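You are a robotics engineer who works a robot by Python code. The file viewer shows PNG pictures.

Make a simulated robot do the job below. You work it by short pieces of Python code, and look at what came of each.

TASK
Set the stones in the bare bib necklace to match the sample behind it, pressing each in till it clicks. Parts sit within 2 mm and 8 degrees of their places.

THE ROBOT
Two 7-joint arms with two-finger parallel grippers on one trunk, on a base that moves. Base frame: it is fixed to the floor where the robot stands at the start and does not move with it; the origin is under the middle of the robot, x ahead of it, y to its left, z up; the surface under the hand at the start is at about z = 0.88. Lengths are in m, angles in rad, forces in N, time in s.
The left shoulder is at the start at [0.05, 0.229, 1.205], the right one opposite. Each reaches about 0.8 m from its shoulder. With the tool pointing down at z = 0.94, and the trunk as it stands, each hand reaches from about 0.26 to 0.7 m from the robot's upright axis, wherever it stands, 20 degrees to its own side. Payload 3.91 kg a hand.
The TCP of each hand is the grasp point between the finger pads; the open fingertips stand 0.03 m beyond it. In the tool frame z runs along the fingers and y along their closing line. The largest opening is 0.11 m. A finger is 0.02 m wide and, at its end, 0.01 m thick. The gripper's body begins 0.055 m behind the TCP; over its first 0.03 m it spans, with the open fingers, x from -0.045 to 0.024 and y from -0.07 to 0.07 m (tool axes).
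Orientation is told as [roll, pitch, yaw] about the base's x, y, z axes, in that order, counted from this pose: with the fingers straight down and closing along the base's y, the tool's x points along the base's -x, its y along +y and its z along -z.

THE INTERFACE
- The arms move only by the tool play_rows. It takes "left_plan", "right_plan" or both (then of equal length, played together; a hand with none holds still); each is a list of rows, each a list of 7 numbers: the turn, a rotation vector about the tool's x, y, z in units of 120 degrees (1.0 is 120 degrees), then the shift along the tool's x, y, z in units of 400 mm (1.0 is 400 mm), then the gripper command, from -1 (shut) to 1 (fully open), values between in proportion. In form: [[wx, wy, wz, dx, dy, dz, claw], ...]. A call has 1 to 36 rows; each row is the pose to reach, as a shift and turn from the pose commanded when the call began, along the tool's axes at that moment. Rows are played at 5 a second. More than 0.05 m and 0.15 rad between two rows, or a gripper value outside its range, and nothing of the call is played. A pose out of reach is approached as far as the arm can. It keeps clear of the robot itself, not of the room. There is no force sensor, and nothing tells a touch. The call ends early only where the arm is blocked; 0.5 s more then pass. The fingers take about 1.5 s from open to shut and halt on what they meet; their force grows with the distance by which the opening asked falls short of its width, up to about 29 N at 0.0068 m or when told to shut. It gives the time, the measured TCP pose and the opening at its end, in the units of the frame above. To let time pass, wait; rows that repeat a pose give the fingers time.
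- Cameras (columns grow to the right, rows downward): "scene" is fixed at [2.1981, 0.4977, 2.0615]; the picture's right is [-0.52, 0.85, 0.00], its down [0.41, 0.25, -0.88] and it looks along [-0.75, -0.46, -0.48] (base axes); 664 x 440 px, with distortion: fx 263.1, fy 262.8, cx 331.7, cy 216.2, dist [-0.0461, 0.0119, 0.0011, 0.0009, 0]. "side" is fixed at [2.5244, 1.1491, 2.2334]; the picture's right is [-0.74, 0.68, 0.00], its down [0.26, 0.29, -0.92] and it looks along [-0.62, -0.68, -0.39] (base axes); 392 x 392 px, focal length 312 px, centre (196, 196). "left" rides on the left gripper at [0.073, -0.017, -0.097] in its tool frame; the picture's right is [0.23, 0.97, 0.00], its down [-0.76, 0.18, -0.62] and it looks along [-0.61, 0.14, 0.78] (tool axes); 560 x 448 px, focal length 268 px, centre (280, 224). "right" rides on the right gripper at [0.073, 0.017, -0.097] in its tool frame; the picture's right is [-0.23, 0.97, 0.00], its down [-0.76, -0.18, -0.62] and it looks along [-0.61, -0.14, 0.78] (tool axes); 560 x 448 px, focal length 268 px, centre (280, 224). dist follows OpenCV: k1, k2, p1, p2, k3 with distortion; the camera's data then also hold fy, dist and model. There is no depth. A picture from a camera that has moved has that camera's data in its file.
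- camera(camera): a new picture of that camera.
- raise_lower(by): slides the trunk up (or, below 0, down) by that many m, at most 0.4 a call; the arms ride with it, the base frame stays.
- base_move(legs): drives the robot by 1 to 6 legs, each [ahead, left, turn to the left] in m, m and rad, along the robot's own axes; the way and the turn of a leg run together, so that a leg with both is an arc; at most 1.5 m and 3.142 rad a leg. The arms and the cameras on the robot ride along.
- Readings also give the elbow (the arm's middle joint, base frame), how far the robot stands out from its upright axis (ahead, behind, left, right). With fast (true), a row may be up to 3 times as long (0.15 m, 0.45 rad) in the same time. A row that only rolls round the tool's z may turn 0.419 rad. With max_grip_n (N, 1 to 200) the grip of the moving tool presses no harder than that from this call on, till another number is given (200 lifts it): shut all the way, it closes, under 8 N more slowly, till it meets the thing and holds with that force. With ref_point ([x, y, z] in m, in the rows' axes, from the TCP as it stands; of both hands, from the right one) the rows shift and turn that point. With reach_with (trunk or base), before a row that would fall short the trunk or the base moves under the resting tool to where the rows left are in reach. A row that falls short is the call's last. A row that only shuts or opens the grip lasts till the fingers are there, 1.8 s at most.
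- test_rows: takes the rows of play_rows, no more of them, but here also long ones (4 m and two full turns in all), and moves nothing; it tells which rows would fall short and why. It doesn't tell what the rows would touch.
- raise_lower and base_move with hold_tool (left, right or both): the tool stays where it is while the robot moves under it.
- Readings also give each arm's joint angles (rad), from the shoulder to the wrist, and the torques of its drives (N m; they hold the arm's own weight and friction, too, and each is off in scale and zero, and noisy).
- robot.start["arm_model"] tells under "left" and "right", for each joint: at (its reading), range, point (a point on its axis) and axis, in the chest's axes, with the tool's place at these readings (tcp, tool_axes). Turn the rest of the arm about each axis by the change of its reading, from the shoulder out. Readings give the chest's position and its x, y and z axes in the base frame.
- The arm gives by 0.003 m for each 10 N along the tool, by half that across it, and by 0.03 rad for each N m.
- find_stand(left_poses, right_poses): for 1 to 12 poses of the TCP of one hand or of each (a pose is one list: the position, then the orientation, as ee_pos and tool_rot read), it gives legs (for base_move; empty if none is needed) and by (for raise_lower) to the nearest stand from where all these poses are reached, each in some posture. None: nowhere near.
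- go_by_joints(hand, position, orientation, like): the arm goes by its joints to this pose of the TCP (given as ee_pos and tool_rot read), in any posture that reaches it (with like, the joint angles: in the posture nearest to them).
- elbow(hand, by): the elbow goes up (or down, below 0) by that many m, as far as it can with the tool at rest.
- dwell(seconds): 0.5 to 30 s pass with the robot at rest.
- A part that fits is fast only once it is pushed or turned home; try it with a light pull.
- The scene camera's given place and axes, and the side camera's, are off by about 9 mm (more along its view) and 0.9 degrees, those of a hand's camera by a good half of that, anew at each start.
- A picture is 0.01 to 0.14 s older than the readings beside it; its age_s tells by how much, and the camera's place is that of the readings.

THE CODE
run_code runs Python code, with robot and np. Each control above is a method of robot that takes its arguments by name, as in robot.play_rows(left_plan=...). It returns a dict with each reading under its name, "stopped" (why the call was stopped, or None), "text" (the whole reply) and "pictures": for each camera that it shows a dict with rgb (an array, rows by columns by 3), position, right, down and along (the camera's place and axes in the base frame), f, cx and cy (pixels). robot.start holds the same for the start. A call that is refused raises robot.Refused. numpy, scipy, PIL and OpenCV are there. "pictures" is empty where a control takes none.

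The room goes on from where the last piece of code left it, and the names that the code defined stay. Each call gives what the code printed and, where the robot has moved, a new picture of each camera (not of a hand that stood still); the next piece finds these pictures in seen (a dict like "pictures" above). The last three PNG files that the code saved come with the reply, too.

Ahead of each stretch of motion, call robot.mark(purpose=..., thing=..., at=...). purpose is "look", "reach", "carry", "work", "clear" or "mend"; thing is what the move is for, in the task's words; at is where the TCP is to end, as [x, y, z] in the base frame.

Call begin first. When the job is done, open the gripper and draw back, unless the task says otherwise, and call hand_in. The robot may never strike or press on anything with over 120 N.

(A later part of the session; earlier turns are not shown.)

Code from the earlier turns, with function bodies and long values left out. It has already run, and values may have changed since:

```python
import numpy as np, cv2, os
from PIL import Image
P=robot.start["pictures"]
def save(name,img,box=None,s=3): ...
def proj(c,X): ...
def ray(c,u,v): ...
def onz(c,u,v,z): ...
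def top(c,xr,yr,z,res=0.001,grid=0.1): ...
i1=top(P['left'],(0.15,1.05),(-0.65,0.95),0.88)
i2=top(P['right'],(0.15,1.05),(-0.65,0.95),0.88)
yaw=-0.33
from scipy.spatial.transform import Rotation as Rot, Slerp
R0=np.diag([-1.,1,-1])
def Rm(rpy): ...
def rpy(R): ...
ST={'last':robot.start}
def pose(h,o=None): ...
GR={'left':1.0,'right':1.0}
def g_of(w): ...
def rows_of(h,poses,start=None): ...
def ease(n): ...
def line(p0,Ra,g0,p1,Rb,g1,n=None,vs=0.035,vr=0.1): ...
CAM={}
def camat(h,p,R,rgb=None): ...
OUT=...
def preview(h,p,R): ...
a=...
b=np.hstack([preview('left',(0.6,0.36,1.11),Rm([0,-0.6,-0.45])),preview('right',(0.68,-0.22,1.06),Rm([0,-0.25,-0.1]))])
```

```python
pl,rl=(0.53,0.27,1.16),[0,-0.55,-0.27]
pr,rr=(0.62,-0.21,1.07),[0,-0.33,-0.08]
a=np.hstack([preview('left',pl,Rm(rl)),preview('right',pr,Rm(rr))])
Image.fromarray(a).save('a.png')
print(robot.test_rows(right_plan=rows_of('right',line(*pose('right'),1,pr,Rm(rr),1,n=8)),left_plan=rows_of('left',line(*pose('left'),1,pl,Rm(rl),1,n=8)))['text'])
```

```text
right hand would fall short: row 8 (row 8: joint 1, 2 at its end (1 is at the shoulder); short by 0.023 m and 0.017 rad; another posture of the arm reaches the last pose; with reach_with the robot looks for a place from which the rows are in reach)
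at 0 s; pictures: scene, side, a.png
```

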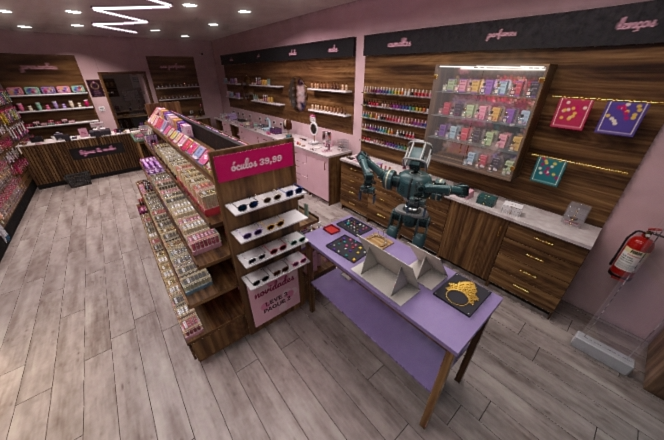

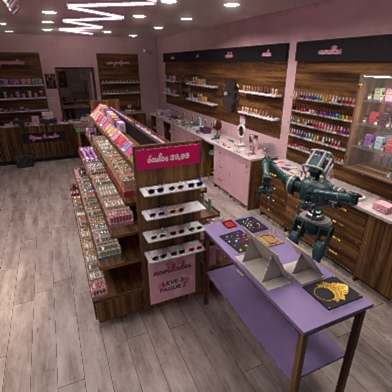

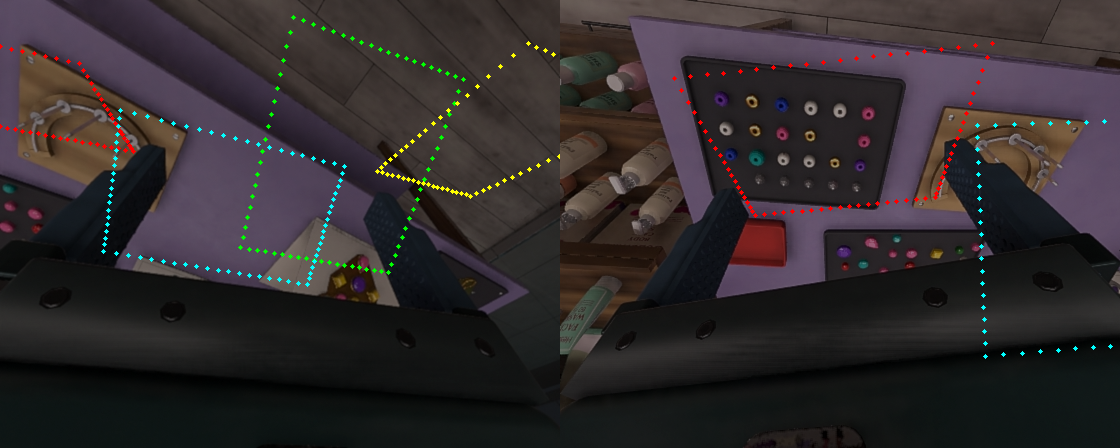

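```python
LOG=[]
def play(left=None,right=None,ls=None,rs=None,**kw):
    a={}
    if left is not None: a['left_plan']=rows_of('left',left,ls); GR['left']=left[-1][2]
    if right is not None: a['right_plan']=rows_of('right',right,rs); GR['right']=right[-1][2]
    o=robot.play_rows(**a,**kw); ST['last']=o; LOG.append(o)
    if o['stopped']: print('STOPPED',o['stopped'])
    return o
SH=[]
def shot(h,tag):
    o=robot.camera(camera=h); c=o['pictures'][h]; c['tag']=tag; c['h']=h; c['o']={k:v for k,v in o.items() if k!='pictures'}; SH.append(c); return c
pr,rr=(0.60,-0.25,1.075),[0,-0.36,0.0]
Lr=line(*pose('right'),1,pr,Rm(rr),1,n=8); Ll=line(*pose('left'),1,pl,Rm(rl),1,n=8)
t=robot.test_rows(right_plan=rows_of('right',Lr),left_plan=rows_of('left',Ll))['text']; print(t)
if t.startswith('every'):
    robot.mark(purpose='look',thing='the sample and the stones',at=list(pl))
    o=play(Ll,Lr); print(o['text'])
    cl=shot('left','sample0'); cr=shot('right','tray0'); print(cr['o'])
    save('a.png',cl['rgb'],(0,0,560,320),2.8); save('b.png',cr['rgb'],(0,0,560,320),2.8)
```

```text
every row is in reach
t: 2.3
left_ee_pos: [0.5283, 0.2694, 1.1603]
left_tool_rot: [0.0, -0.551, -0.266]
left_grip_width: 0.1101
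left_joint angles: [1.986, 1.052, -1.721, 1.822, -1.59, 1.244, -2.609]
left_joint torques: [12.06, -4.09, 6.69, -2.35, -0.19, -0.12, -0.07]
left_elbow: [0.2105, 0.4886, 1.2709]
right_ee_pos: [0.5996, -0.2505, 1.0736]
right_tool_rot: [-0.002, -0.361, 0.0]
right_grip_width: 0.11
right_joint angles: [-0.998, 2.552, 0.787, 1.438, -1.258, 0.956, -2.464]
right_joint torques: [14.16, 1.32, 7.22, -4.23, -0.28, -0.14, 0.01]
right_elbow: [0.2819, -0.3895, 1.3362]
left joints allow a turn about the tool's z of: [0.349, -5.585]
right joints allow a turn about the tool's z of: [5.411, -0.524]
trunk travel left (down, up): [-0.425, 0.078]
robot x, y, heading: [-0.0, 0.0014, 0.002]
stands out: [0.621, 0.295, 0.554, 0.464]
chest position: [0.0004, -0.0002, 1.2044]
chest axes: [[1.0, 0.0, -0.0001], [0.0, 1.0, 0.0], [0.0001, 0.0, 1.0]]
{'stopped': None, 'text': 'taken', 'taken': ''}
at 2 s; pictures: scene, right, left, side, a.png, b.png
```

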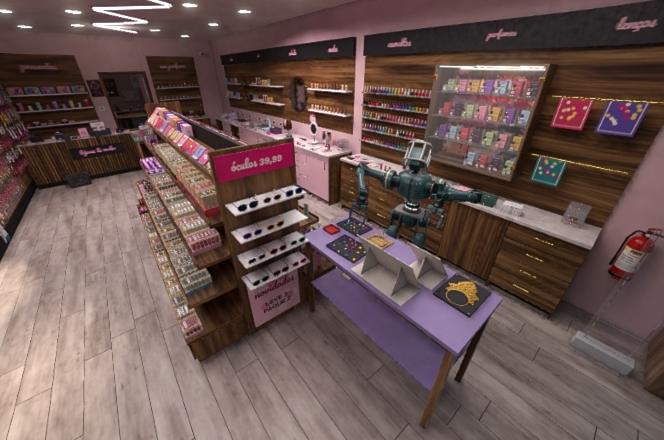

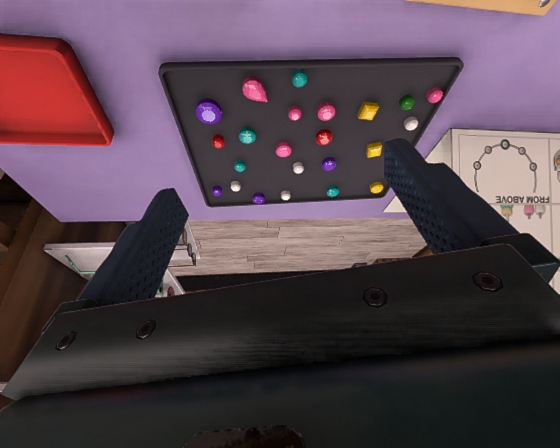

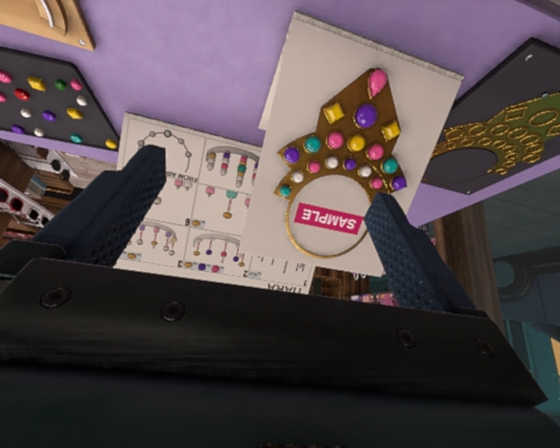

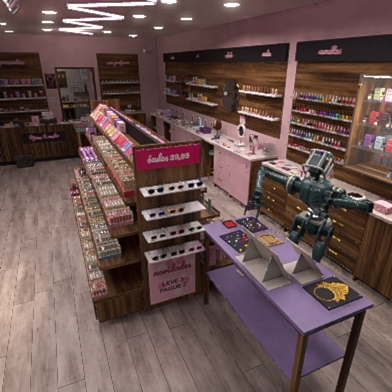

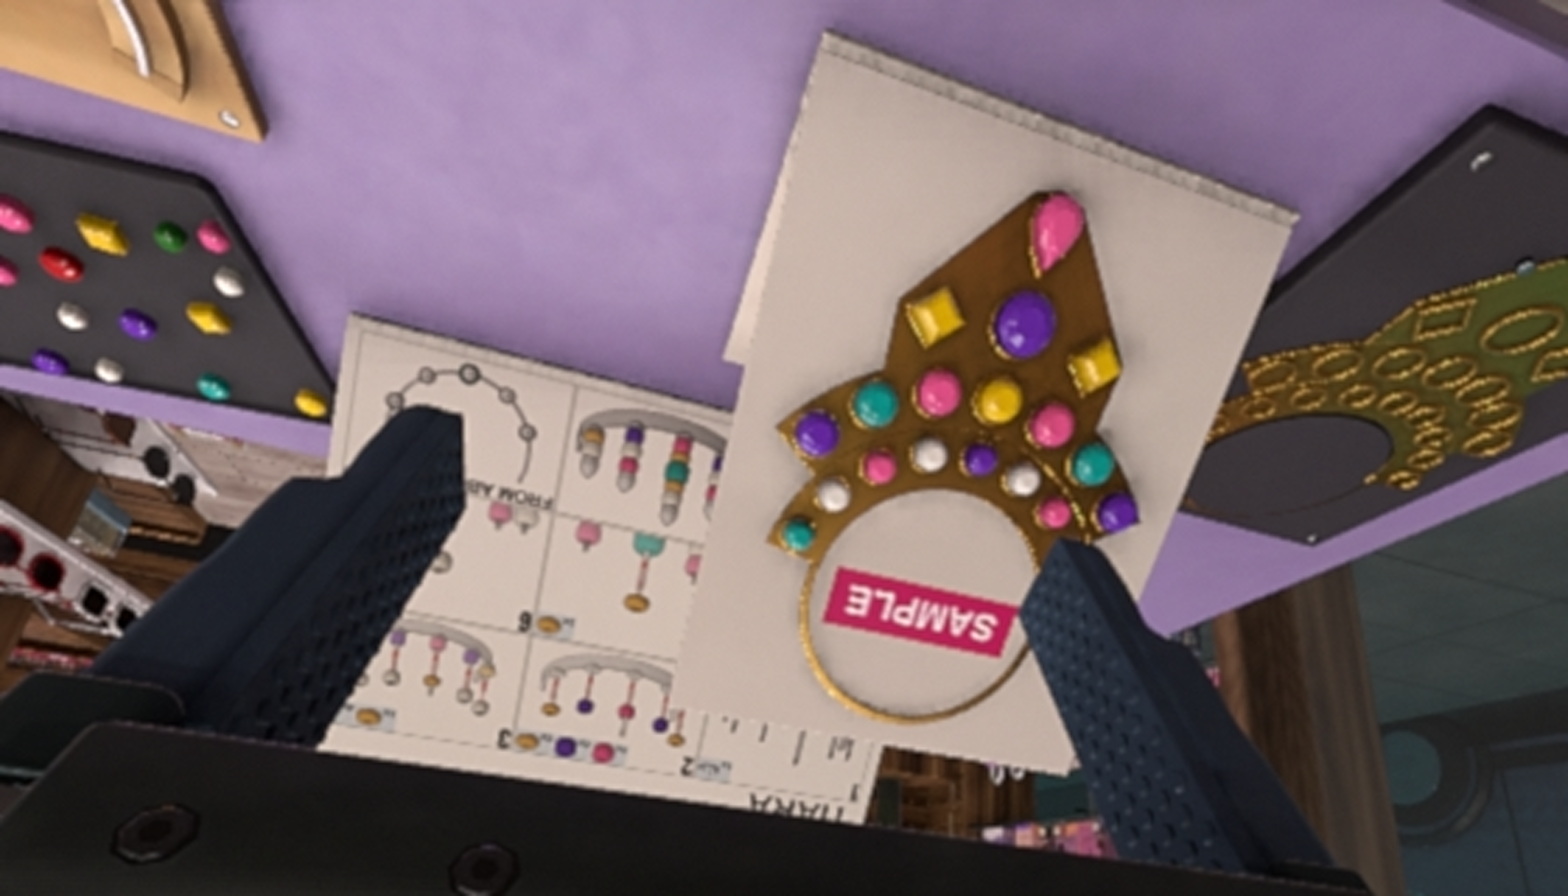

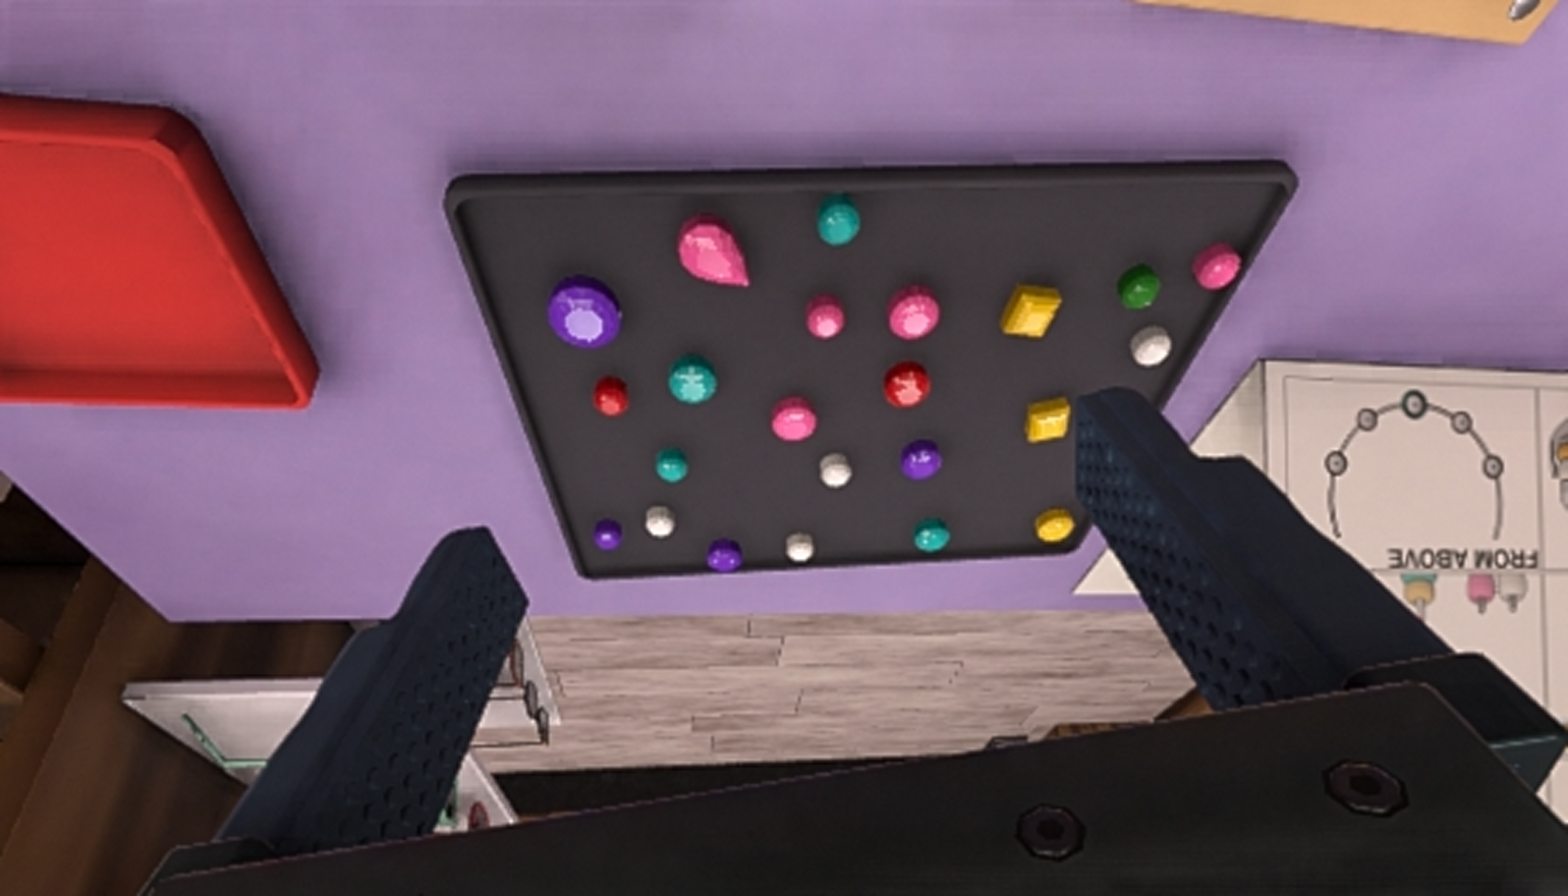

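```python
print({k:v for k,v in cr.items() if k not in('rgb','o')})
print({k:v for k,v in seen['right'].items() if k not in('rgb','o')})
print({k:v for k,v in cl.items() if k not in('rgb','o')})
for h,c in(('left',cl),('right',cr)):
    p,R=pose(h); print(h,(R.T@(c['position']-p)).round(4),'\n',(R.T@np.stack([c['right'],c['down'],c['along']],1)).round(4))
Image.fromarray(top(cr,(0.58,0.92),(-0.43,-0.03),0.888,res=0.0003,grid=0.05)).save('a.png')
save('b.png',cr['rgb'],(185,60,345,210),9)
save('c.png',cl['rgb'][::-1,::-1],(0,180,300,400),5)
```

```text
{'position': array([ 0.4965, -0.233 ,  1.1391]), 'right': array([0.2141, 0.9738, 0.0764]), 'down': array([ 0.493 , -0.1753,  0.8522]), 'along': array([ 0.8432, -0.1448, -0.5176]), 'f': 267.7, 'cx': 280.0, 'cy': 224.0, 'age_s': 0.026, 'tag': 'tray0', 'h': 'right'}
{'position': array([ 0.4965, -0.233 ,  1.1391]), 'right': array([0.2141, 0.9738, 0.0764]), 'down': array([ 0.493 , -0.1753,  0.8522]), 'along': array([ 0.8432, -0.1448, -0.5176]), 'f': 267.7, 'cx': 280.0, 'cy': 224.0, 'age_s': 0.026}
{'position': array([0.4166, 0.2819, 1.2026]), 'right': array([ 0.0693,  0.9904, -0.1195]), 'down': array([0.3598, 0.0869, 0.9289]), 'along': array([ 0.9304, -0.1073, -0.3503]), 'f': 267.7, 'cx': 280.0, 'cy': 224.0, 'age_s': 0.052, 'tag': 'sample0', 'h': 'left'}
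left [ 0.0725 -0.0173 -0.0942] 
 [[ 2.274e-01 -7.626e-01 -6.055e-01]
 [ 9.738e-01  1.784e-01  1.411e-01]
 [ 5.000e-04 -6.216e-01  7.832e-01]]
right [ 0.0733  0.0173 -0.0977] 
 [[-0.2273 -0.7622 -0.606 ]
 [ 0.9738 -0.1765 -0.1432]
 [ 0.0022 -0.6228  0.7824]]
at 2 s; pictures: a.png, b.png, c.png
```

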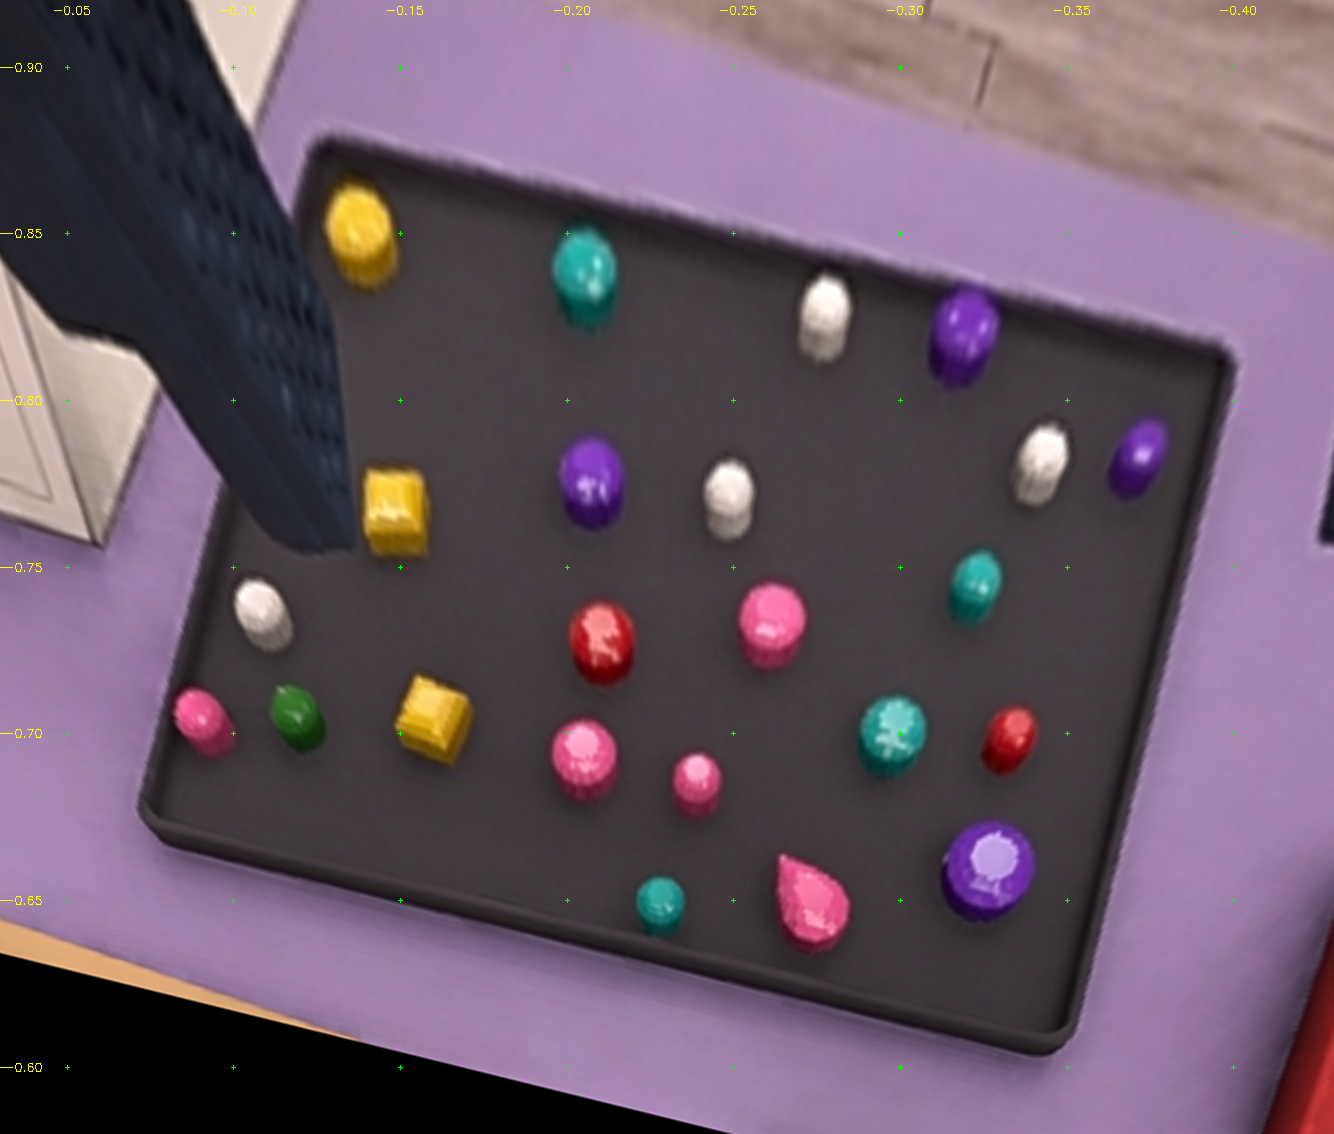

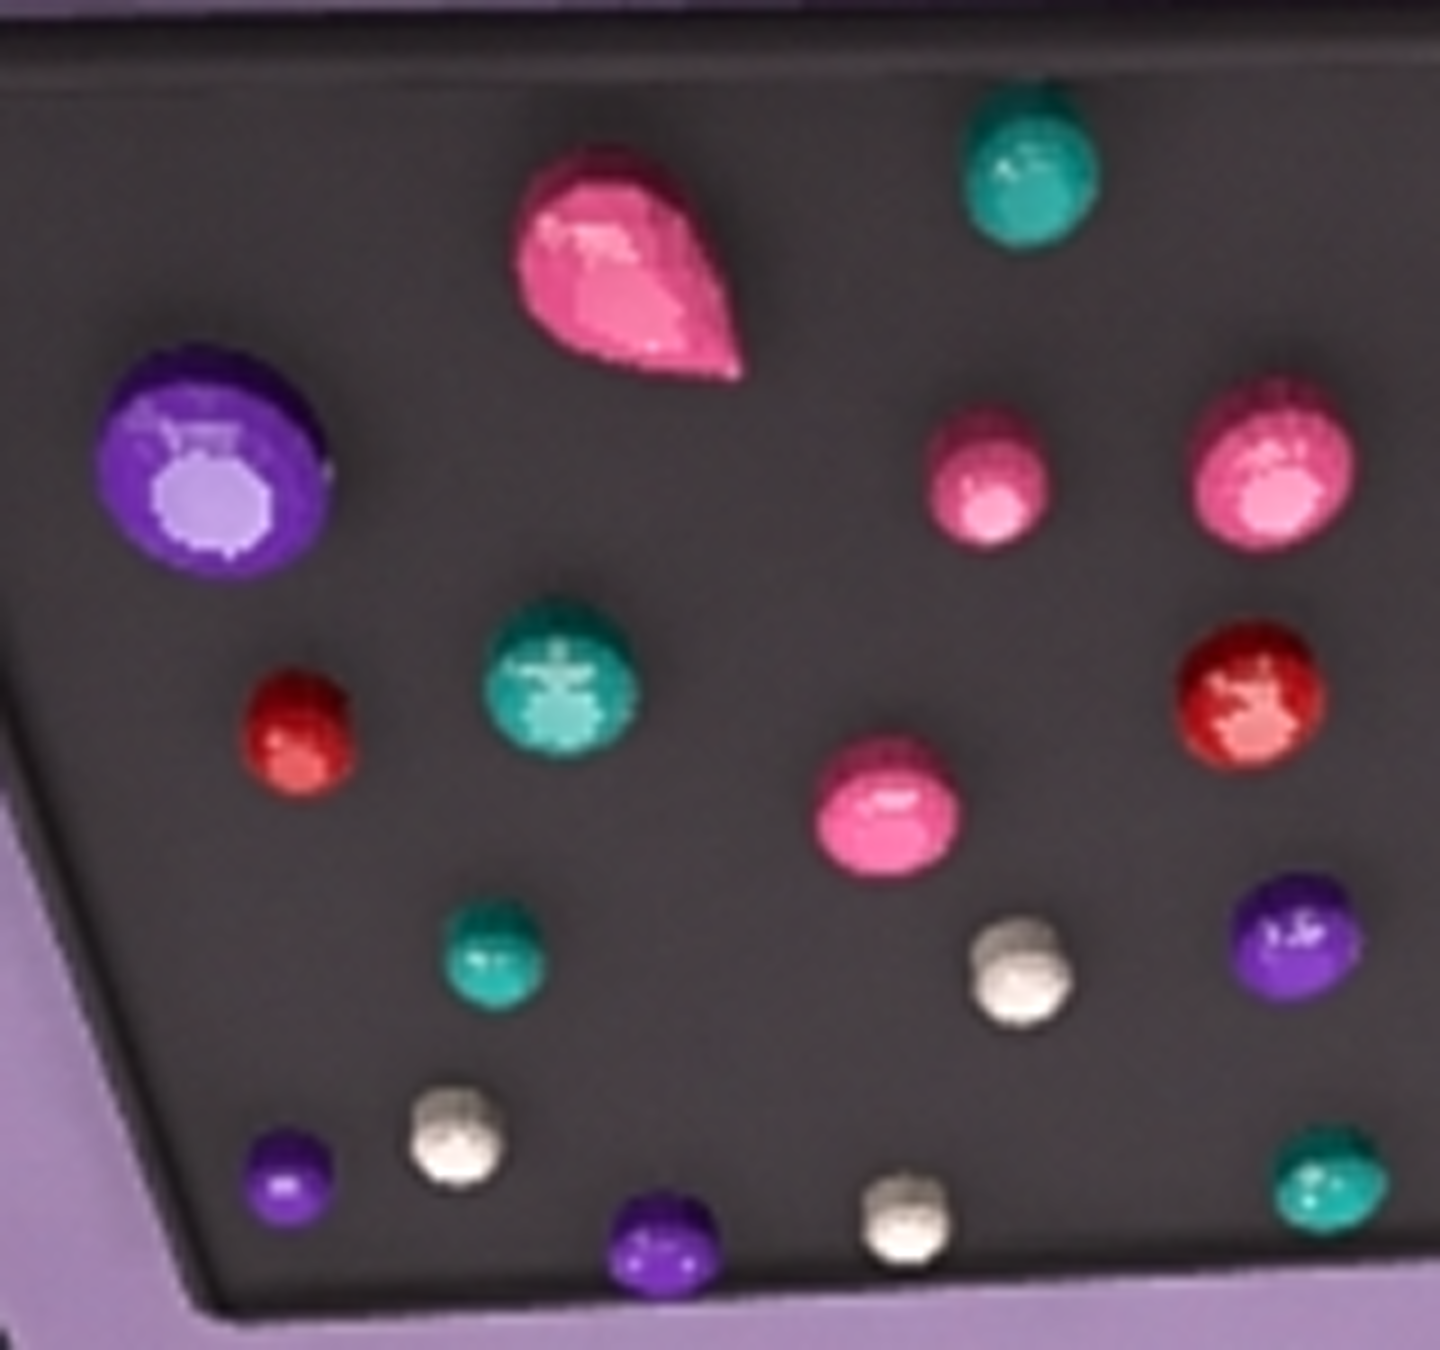

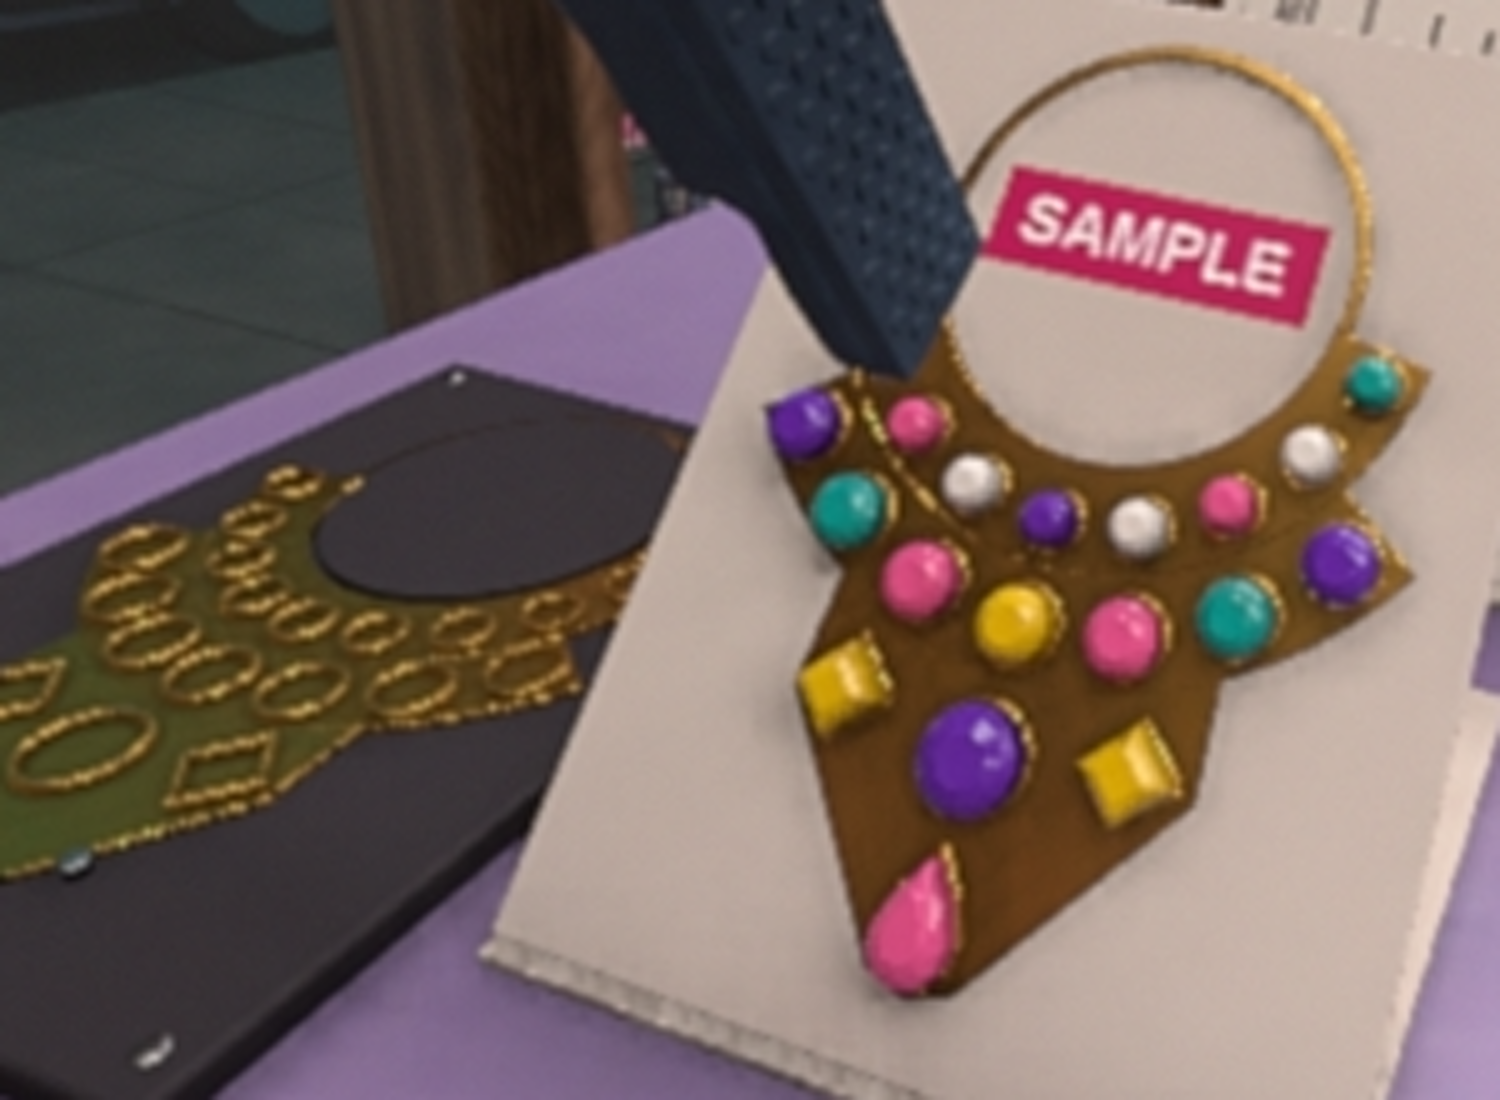

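```python
Image.fromarray(top(cl,(0.62,0.98),(0.38,0.74),0.892,res=0.0003,grid=0.05)).save('a.png')
# triangulate sample stones from the two left pictures
def tri(obs):
    A=np.zeros((3,3)); b=np.zeros(3)
    for c,u,v in obs:
        d=ray(c,u,v); M=np.eye(3)-np.outer(d,d); A+=M; b+=M@c['position']
    X=np.linalg.solve(A,b); return X,[np.round(proj(c,X)-[u,v],1) for c,u,v in obs]
L0=P['left']
for nm,a,b in [('pear',(908,657),(1058,228)),('big',(896,711),(1024,324)),('sq1',(846,703),(934,316)),('sq2',(931,741),(1094,366)),('corner',(793,544),(827,33))]:
    print(nm,*tri([(L0,a[0]/2.5-0.3,a[1]/2.5-0.3),(cl,b[0]/2.8-0.32,b[1]/2.8-0.32)]))
R_0=P['right']
for nm,a,b in [('big',(709,628),(584,313)),('teal',(842,596),(838,220)),('pinkS',(832,633),(825,317)),('pinkM',(878,633),(914,313)),('sq',(941,633),(1032,311)),('green',(998,624),(1139,287)),('pinkS2',(1039,618),(1217,266)),('red',(713,665),(611,396))]:
    print(nm,*tri([(R_0,a[0]/2.5-0.3,a[1]/2.5-0.3),(cr,b[0]/2.8-0.32,b[1]/2.8-0.32)]))
```

```text
pear [0.66616212 0.34917002 0.91380394] [array([ 0.2, -0.7]), array([-0.3,  1.2])]
big [0.68546415 0.33937862 0.9494102 ] [array([ 0.2, -0.8]), array([-0.2,  1.2])]
sq1 [0.67949893 0.29933927 0.95370235] [array([ 0.3, -1.2]), array([-0.3,  1.8])]
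sq2 [0.7083596  0.37617703 0.95142743] [array([ 0.2, -1. ]), array([-0.3,  1.5])]
corner [0.60786283 0.2462507  0.88319534] [array([ 0.4, -0.9]), array([-0.3,  2. ])]
big [ 0.66094407 -0.32701165  0.88348084] [array([-0.2,  0.3]), array([ 0.4, -0.6])]
teal [ 0.65105151 -0.22748662  0.88323906] [array([-0.2,  0.1]), array([ 0.4, -0.2])]
pinkS [ 0.69190709 -0.23838045  0.87808258] [array([-0.3,  0.2]), array([ 0.5, -0.3])]
pinkM [ 0.70172066 -0.20351129  0.87597075] [array([-0., -0.]), array([ 0., -0.])]
sq [ 0.71730181 -0.15505316  0.87181176] [array([0.3, 0. ]), array([-0.4, -0.1])]
green [ 0.7164251  -0.11283664  0.87295071] [array([0.4, 0.2]), array([-0.6, -0.3])]
pinkS2 [ 0.71038121 -0.08603061  0.87880137] [array([0.2, 0.1]), array([-0.3, -0.2])]
red [ 0.69857892 -0.33233776  0.88592948] [array([-0.3,  0.4]), array([ 0.4, -0.8])]
at 2 s; pictures: a.png
```

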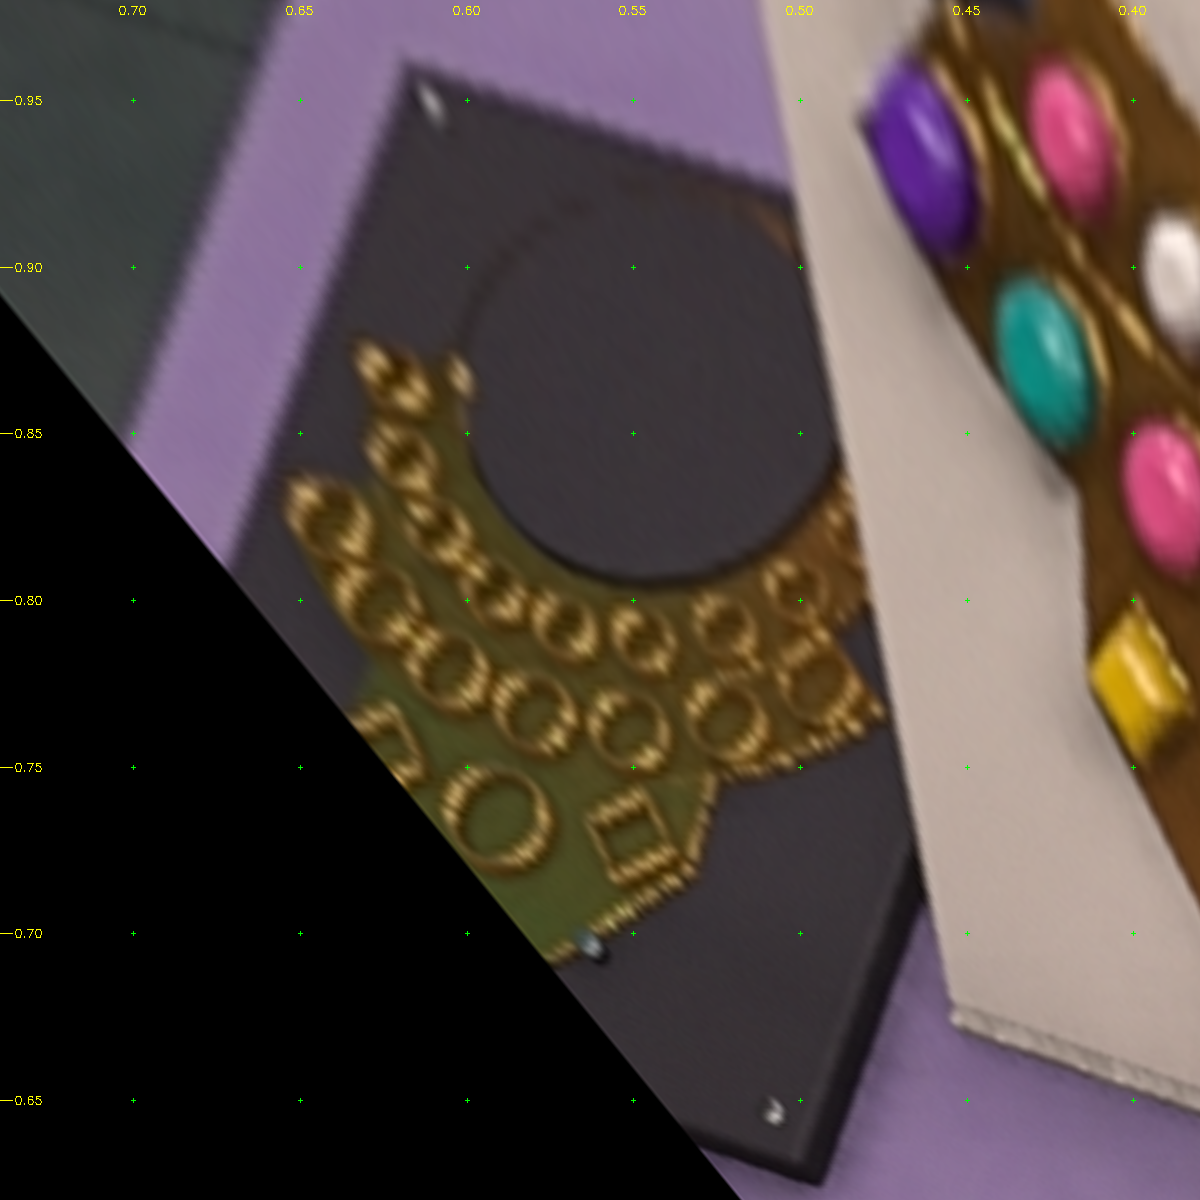

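```python
import time
TO=np.array([0.705,0.77]); TY=np.radians(-18.3); TA=np.array([np.cos(TY),np.sin(TY)]); TB=np.array([-np.sin(TY),np.cos(TY)])
def uv_(p): d=np.array(p[:2])-TO; return np.array([d@TB,d@TA])
def xy_(u,v): return TO+u*TB+v*TA
for tgt in [(0.85,-0.138),(0.78,-0.37),(0.82,-0.32),(0.88,-0.25),(0.92,-0.25),(0.96,-0.25),(1.0,-0.25),(1.05,-0.2)]:
    o=robot.find_stand(right_poses=[[*tgt,0.92,0,0,-0.5]]); l=o.get('legs')
    print(tgt,uv_(tgt).round(3),o['text'].replace('\n',' '), uv_(np.array(l)[:,:2].sum(0)).round(3) if l else None)
AM=robot.start['arm_model']
def fk(h,q,full=False):
    m=AM[h]; T=np.eye(4); pts=[]; axs=[]
    for i in range(7):
        a=np.array(m['axis'][i]); a=a/np.linalg.norm(a); p=np.array(m['point'][i])
        pts.append(T[:3,:3]@p+T[:3,3]); axs.append(T[:3,:3]@a)
        R=Rot.from_rotvec(a*(q[i]-m['at'][i])).as_matrix(); S=np.eye(4); S[:3,:3]=R; S[:3,3]=p-R@p; T=T@S
    p=T[:3,:3]@np.array(m['tcp'])+T[:3,3]; R=T[:3,:3]@np.array(m['tool_axes']).T
    return (p,R,np.array(pts),np.array(axs)) if full else (p,R)
o=ST['last']
for h in('left','right'):
    p,R=fk(h,o[h+'_joint angles']); print(h,(p+o['chest position']).round(4),rpy(R).round(4),o[h+'_ee_pos'],o[h+'_tool_rot'])
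save('a.png',seen['scene']['rgb'],(335,140,475,250),10)
i1=cv2.resize(cr['rgb'][170:260,120:210],None,fx=8,fy=8,interpolation=cv2.INTER_CUBIC); i2=cv2.resize(cr['rgb'][125:215,370:460],None,fx=8,fy=8,interpolation=cv2.INTER_CUBIC)
Image.fromarray((255*(np.hstack([i1,i2])/255.)**0.5).astype(np.uint8)).save('b.png')
Image.fromarray(top(P['scene'],(-1.3,0.7),(-1.3,1.7),0.0,res=0.003,grid=0.2)).save('c.png')
```

```text
(0.85, -0.138) [-0.817  0.423] legs: [[0.15, 0.075, 0.0], [0.0, 0.0, 1.047]] by: -0.1 [-0.834 -0.309]
(0.78, -0.37) [-1.059  0.429] legs: [[0.075, -0.15, 0.0], [0.0, 0.0, 1.047]] by: -0.1 [-1.071 -0.309]
(0.82, -0.32) [-0.999  0.451] legs: [[0.075, -0.15, 0.0], [0.0, 0.0, 1.047]] by: -0.1 [-1.071 -0.309]
(0.88, -0.25) [-0.913  0.486] legs: [[1.2, -0.375, 0.0], [0.0, 0.0, -0.262]] by: 0.0 [-0.932  0.829]
(0.92, -0.25) [-0.901  0.524] legs: [[1.2, -0.375, 0.0], [0.0, 0.0, -0.262]] by: 0.0 [-0.932  0.829]
(0.96, -0.25) [-0.888  0.562] legs: [[1.2, -0.375, 0.0], [0.0, 0.0, -0.262]] by: 0.0 [-0.932  0.829]
(1.0, -0.25) [-0.876  0.6  ] legs: [[1.2, -0.375, 0.0], [0.0, 0.0, -0.262]] by: 0.0 [-0.932  0.829]
(1.05, -0.2) [-0.813  0.632] legs: [[1.2, -0.375, 0.0], [0.0, 0.0, -0.262]] by: 0.0 [-0.932  0.829]
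left [0.5287 0.2691 1.1594] [-0.0016 -0.5495 -0.265 ] [0.5283, 0.2694, 1.1603] [0.0, -0.551, -0.266]
right [ 0.6002 -0.2502  1.0735] [-0.0039 -0.3608 -0.    ] [0.5996, -0.2505, 1.0736] [-0.002, -0.361, 0.0]
at 2 s; pictures: scene, side, a.png, b.png, c.png
```

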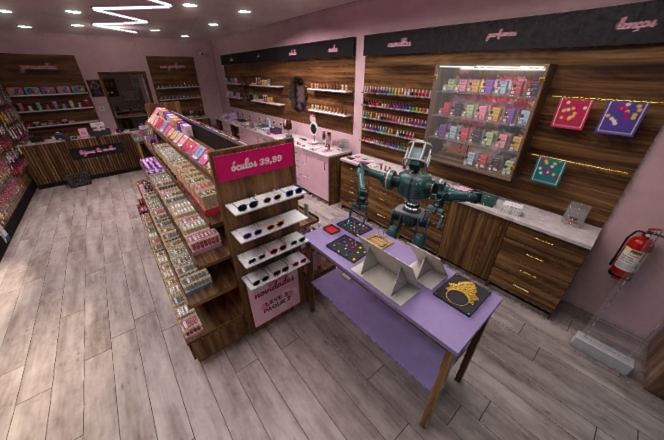

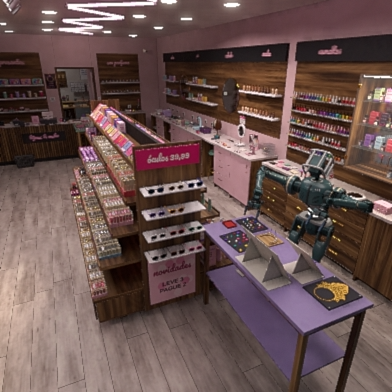

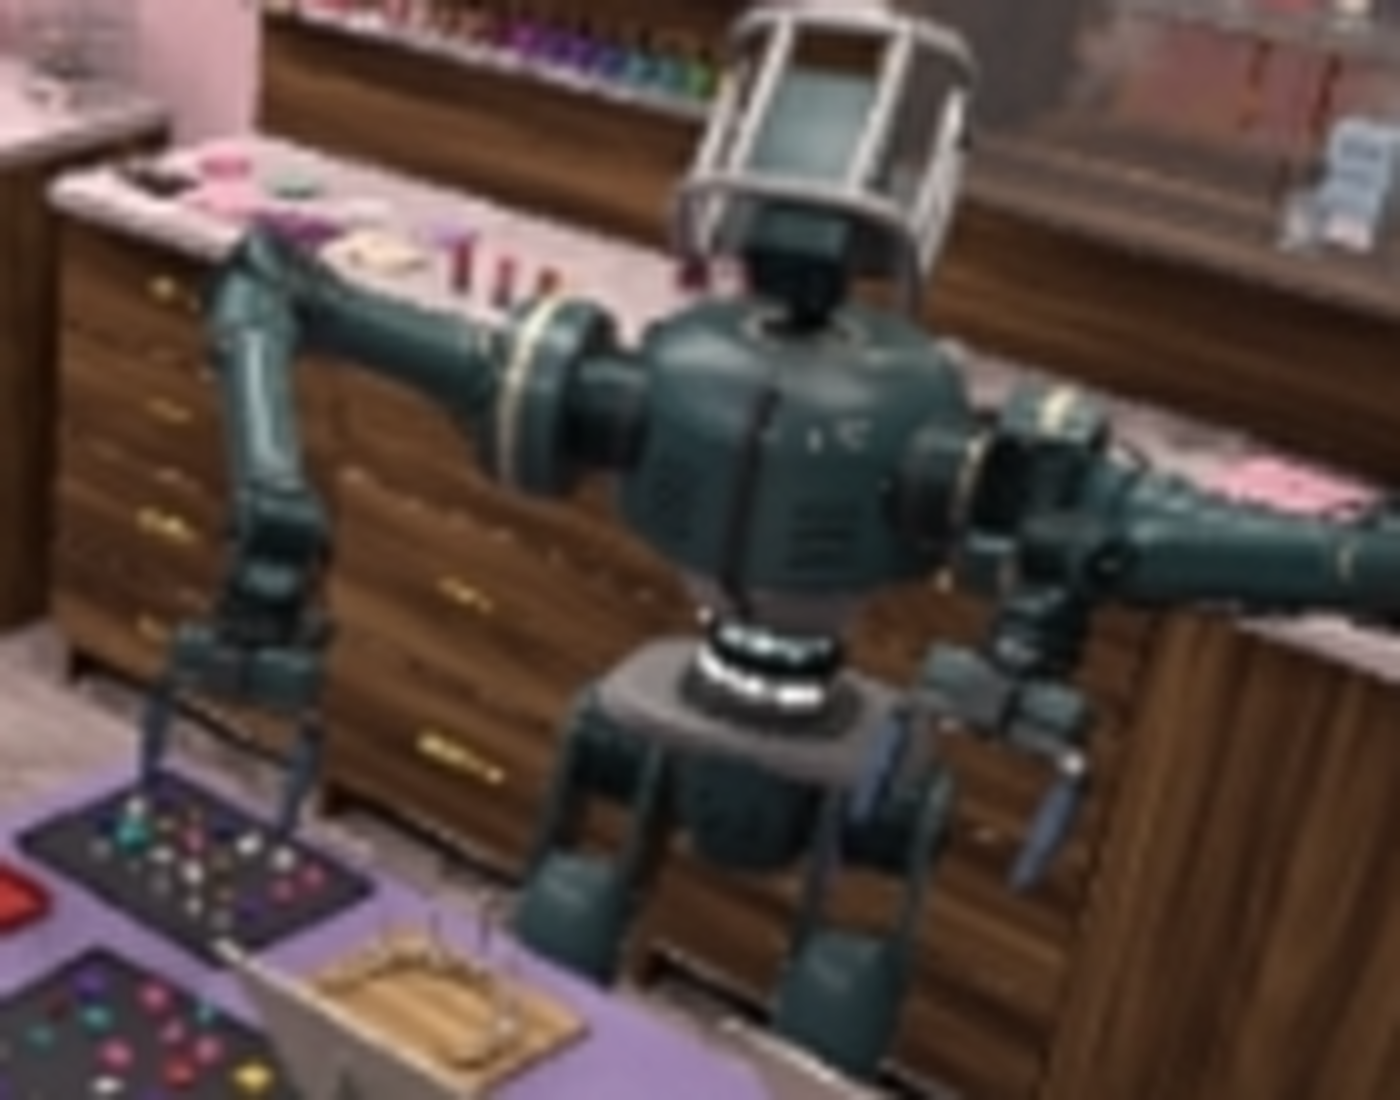

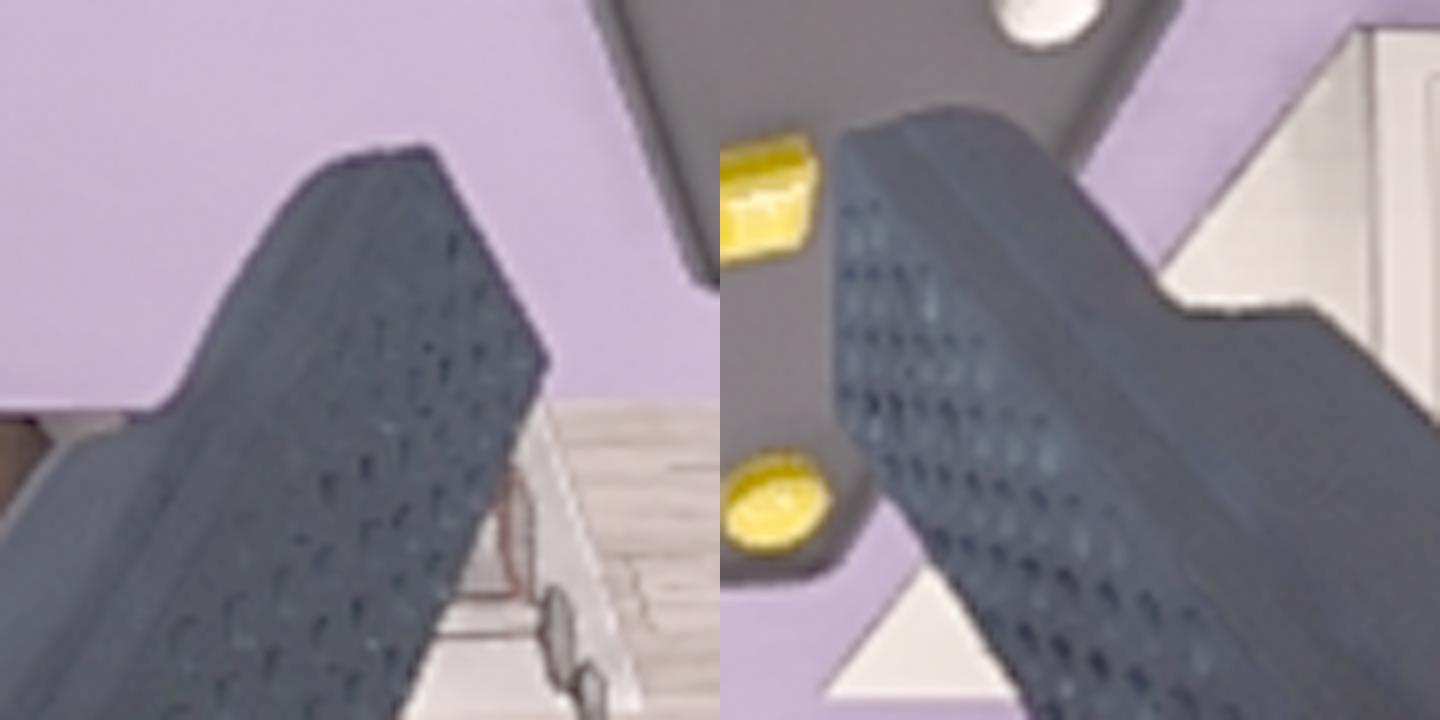

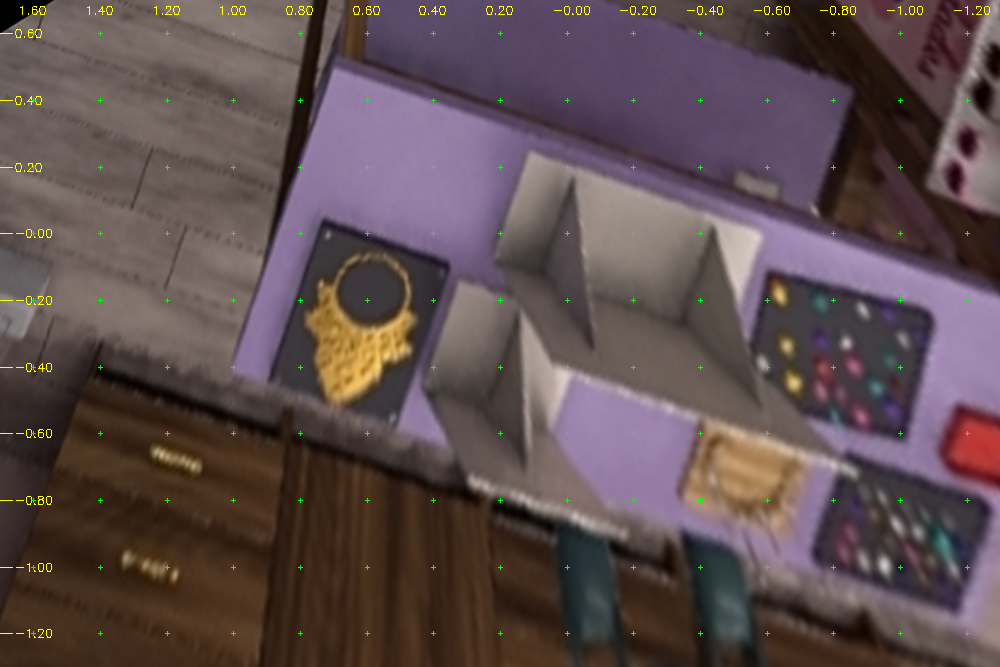

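```python
# rough seat layout in necklace frame: origin ring centre, +X toward the bib tip, +Y = robot's right when seen from the aisle
def layout(R1=0.0745,a1=18.75,R2=0.102,a2=16.5,R3=0.136,sq=(0.129,0.040,45),R4=0.178):
    S={}
    cols=['teal','white','pink','white','purple','white','pink','white','teal']
    for i in range(9):
        a=np.radians((i-4)*a1); S['A%d'%(i+1)]=dict(p=np.array([R1*np.cos(a),R1*np.sin(a)]),r=0.007,kind='small',col=cols[i])
    cols=['purple','teal','pink','yellow','pink','teal','purple']
    for i in range(7):
        a=np.radians((i-3)*a2); S['B%d'%(i+1)]=dict(p=np.array([R2*np.cos(a),R2*np.sin(a)]),r=0.0095,kind='medium',col=cols[i])
    S['C1']=dict(p=np.array([sq[0],-sq[1]]),r=0.009,kind='square',col='yellow',ang=-np.radians(sq[2]))
    S['C2']=dict(p=np.array([R3,0]),r=0.0135,kind='big',col='purple')
    S['C3']=dict(p=np.array([sq[0],sq[1]]),r=0.009,kind='square',col='yellow',ang=np.radians(sq[2]))
    S['D']=dict(p=np.array([R4,0]),r=0.010,kind='pear',col='pink',ang=np.pi)
    return S
def outline(s,n=48):
    t=np.linspace(0,2*np.pi,n,endpoint=False)
    if s['kind']=='square':
        m=np.maximum(abs(np.cos(t)),abs(np.sin(t))); q=s['r']*np.stack([np.cos(t)/m,np.sin(t)/m],1)
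    elif s['kind']=='pear':
        q=s['r']*np.stack([np.cos(t),np.sin(t)],1); q=np.vstack([q,[[2*s['r'],0]]])
    else: q=s['r']*np.stack([np.cos(t),np.sin(t)],1)
    a=s.get('ang',0); c,sn=np.cos(a),np.sin(a)
    return s['p']+q@np.array([[c,sn],[-sn,c]])
def clear(s,others,phi,off=0.0,extra=0.001):
    if not others: return 0.05
    Q=np.vstack([outline(o) for o in others])-s['p']; e=np.array([np.cos(phi),np.sin(phi)]); f=np.array([-e[1],e[0]])
    a=abs(Q@e); b=Q@f-off
    da=np.maximum(s['r']-a,a-(s['r']+0.010+extra)); db=abs(b)-0.010
    d=np.where((da<0)&(db<0),np.maximum(da,db),np.hypot(np.maximum(da,0),np.maximum(db,0)))
    return d.min()
def bestdir(s,others,offs=(0,)):
    if s['kind']=='square': ph=[s['ang'],s['ang']+np.pi/2]
    elif s['kind']=='pear': ph=[s['ang']+np.pi/2]
    else: ph=np.radians(np.arange(0,180,2))
    return max((clear(s,others,p,o),p,o) for p in ph for o in offs)
S=layout()
for offs in [(0,),(-0.003,0,0.003)]:
    rem=dict(S); order=[]
    while rem:
        sc={k:bestdir(v,[w for j,w in rem.items() if j!=k],offs) for k,v in rem.items()}
        k=max(sc,key=lambda k:sc[k][0]); order.append((k,round(sc[k][0]*1000,1),round(np.degrees(sc[k][1])%180),sc[k][2])); del rem[k]
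    print(order[::-1])
```

```text
[('A5', 50.0, 178, 0), ('A4', np.float64(8.8), 170, 0), ('B3', np.float64(12.3), 76, 0), ('B4', np.float64(3.0), 132, 0), ('A6', np.float64(8.8), 10, 0), ('B5', np.float64(2.2), 146, 0), ('A7', np.float64(8.9), 28, 0), ('B6', np.float64(2.5), 66, 0), ('A3', np.float64(8.9), 152, 0), ('B2', np.float64(2.5), 114, 0), ('A8', np.float64(8.7), 46, 0), ('B7', np.float64(4.0), 78, 0), ('A2', np.float64(8.7), 134, 0), ('B1', np.float64(4.0), 102, 0), ('C3', np.float64(10.4), 135, 0), ('C2', np.float64(9.0), 58, 0), ('C1', np.float64(5.3), 45, 0), ('A9', np.float64(8.8), 66, 0), ('A1', np.float64(8.8), 114, 0), ('D', np.float64(20.0), 90, 0)]
[('A7', 50.0, 178, 0.003), ('A6', np.float64(11.6), 28, -0.003), ('B6', np.float64(14.6), 120, -0.003), ('B5', np.float64(7.1), 60, -0.003), ('A5', np.float64(11.1), 6, -0.003), ('B4', np.float64(6.0), 48, -0.003), ('A4', np.float64(11.5), 170, 0.003), ('B3', np.float64(5.2), 34, -0.003), ('A3', np.float64(11.6), 152, 0.003), ('B2', np.float64(4.3), 20, -0.003), ('B7', np.float64(11.8), 26, 0.003), ('A8', np.float64(5.9), 82, 0.003), ('B1', np.float64(11.8), 154, 0.003), ('A2', np.float64(5.9), 98, 0.003), ('C3', np.float64(13.4), 135, -0.003), ('C2', np.float64(11.9), 58, -0.003), ('C1', np.float64(7.5), 45, -0.003), ('A9', np.float64(11.6), 66, 0.003), ('A1', np.float64(11.6), 114, 0.003), ('D', np.float64(22.9), 90, 0.003)]
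at 2 s; pictures: none, as the robot has not moved
```

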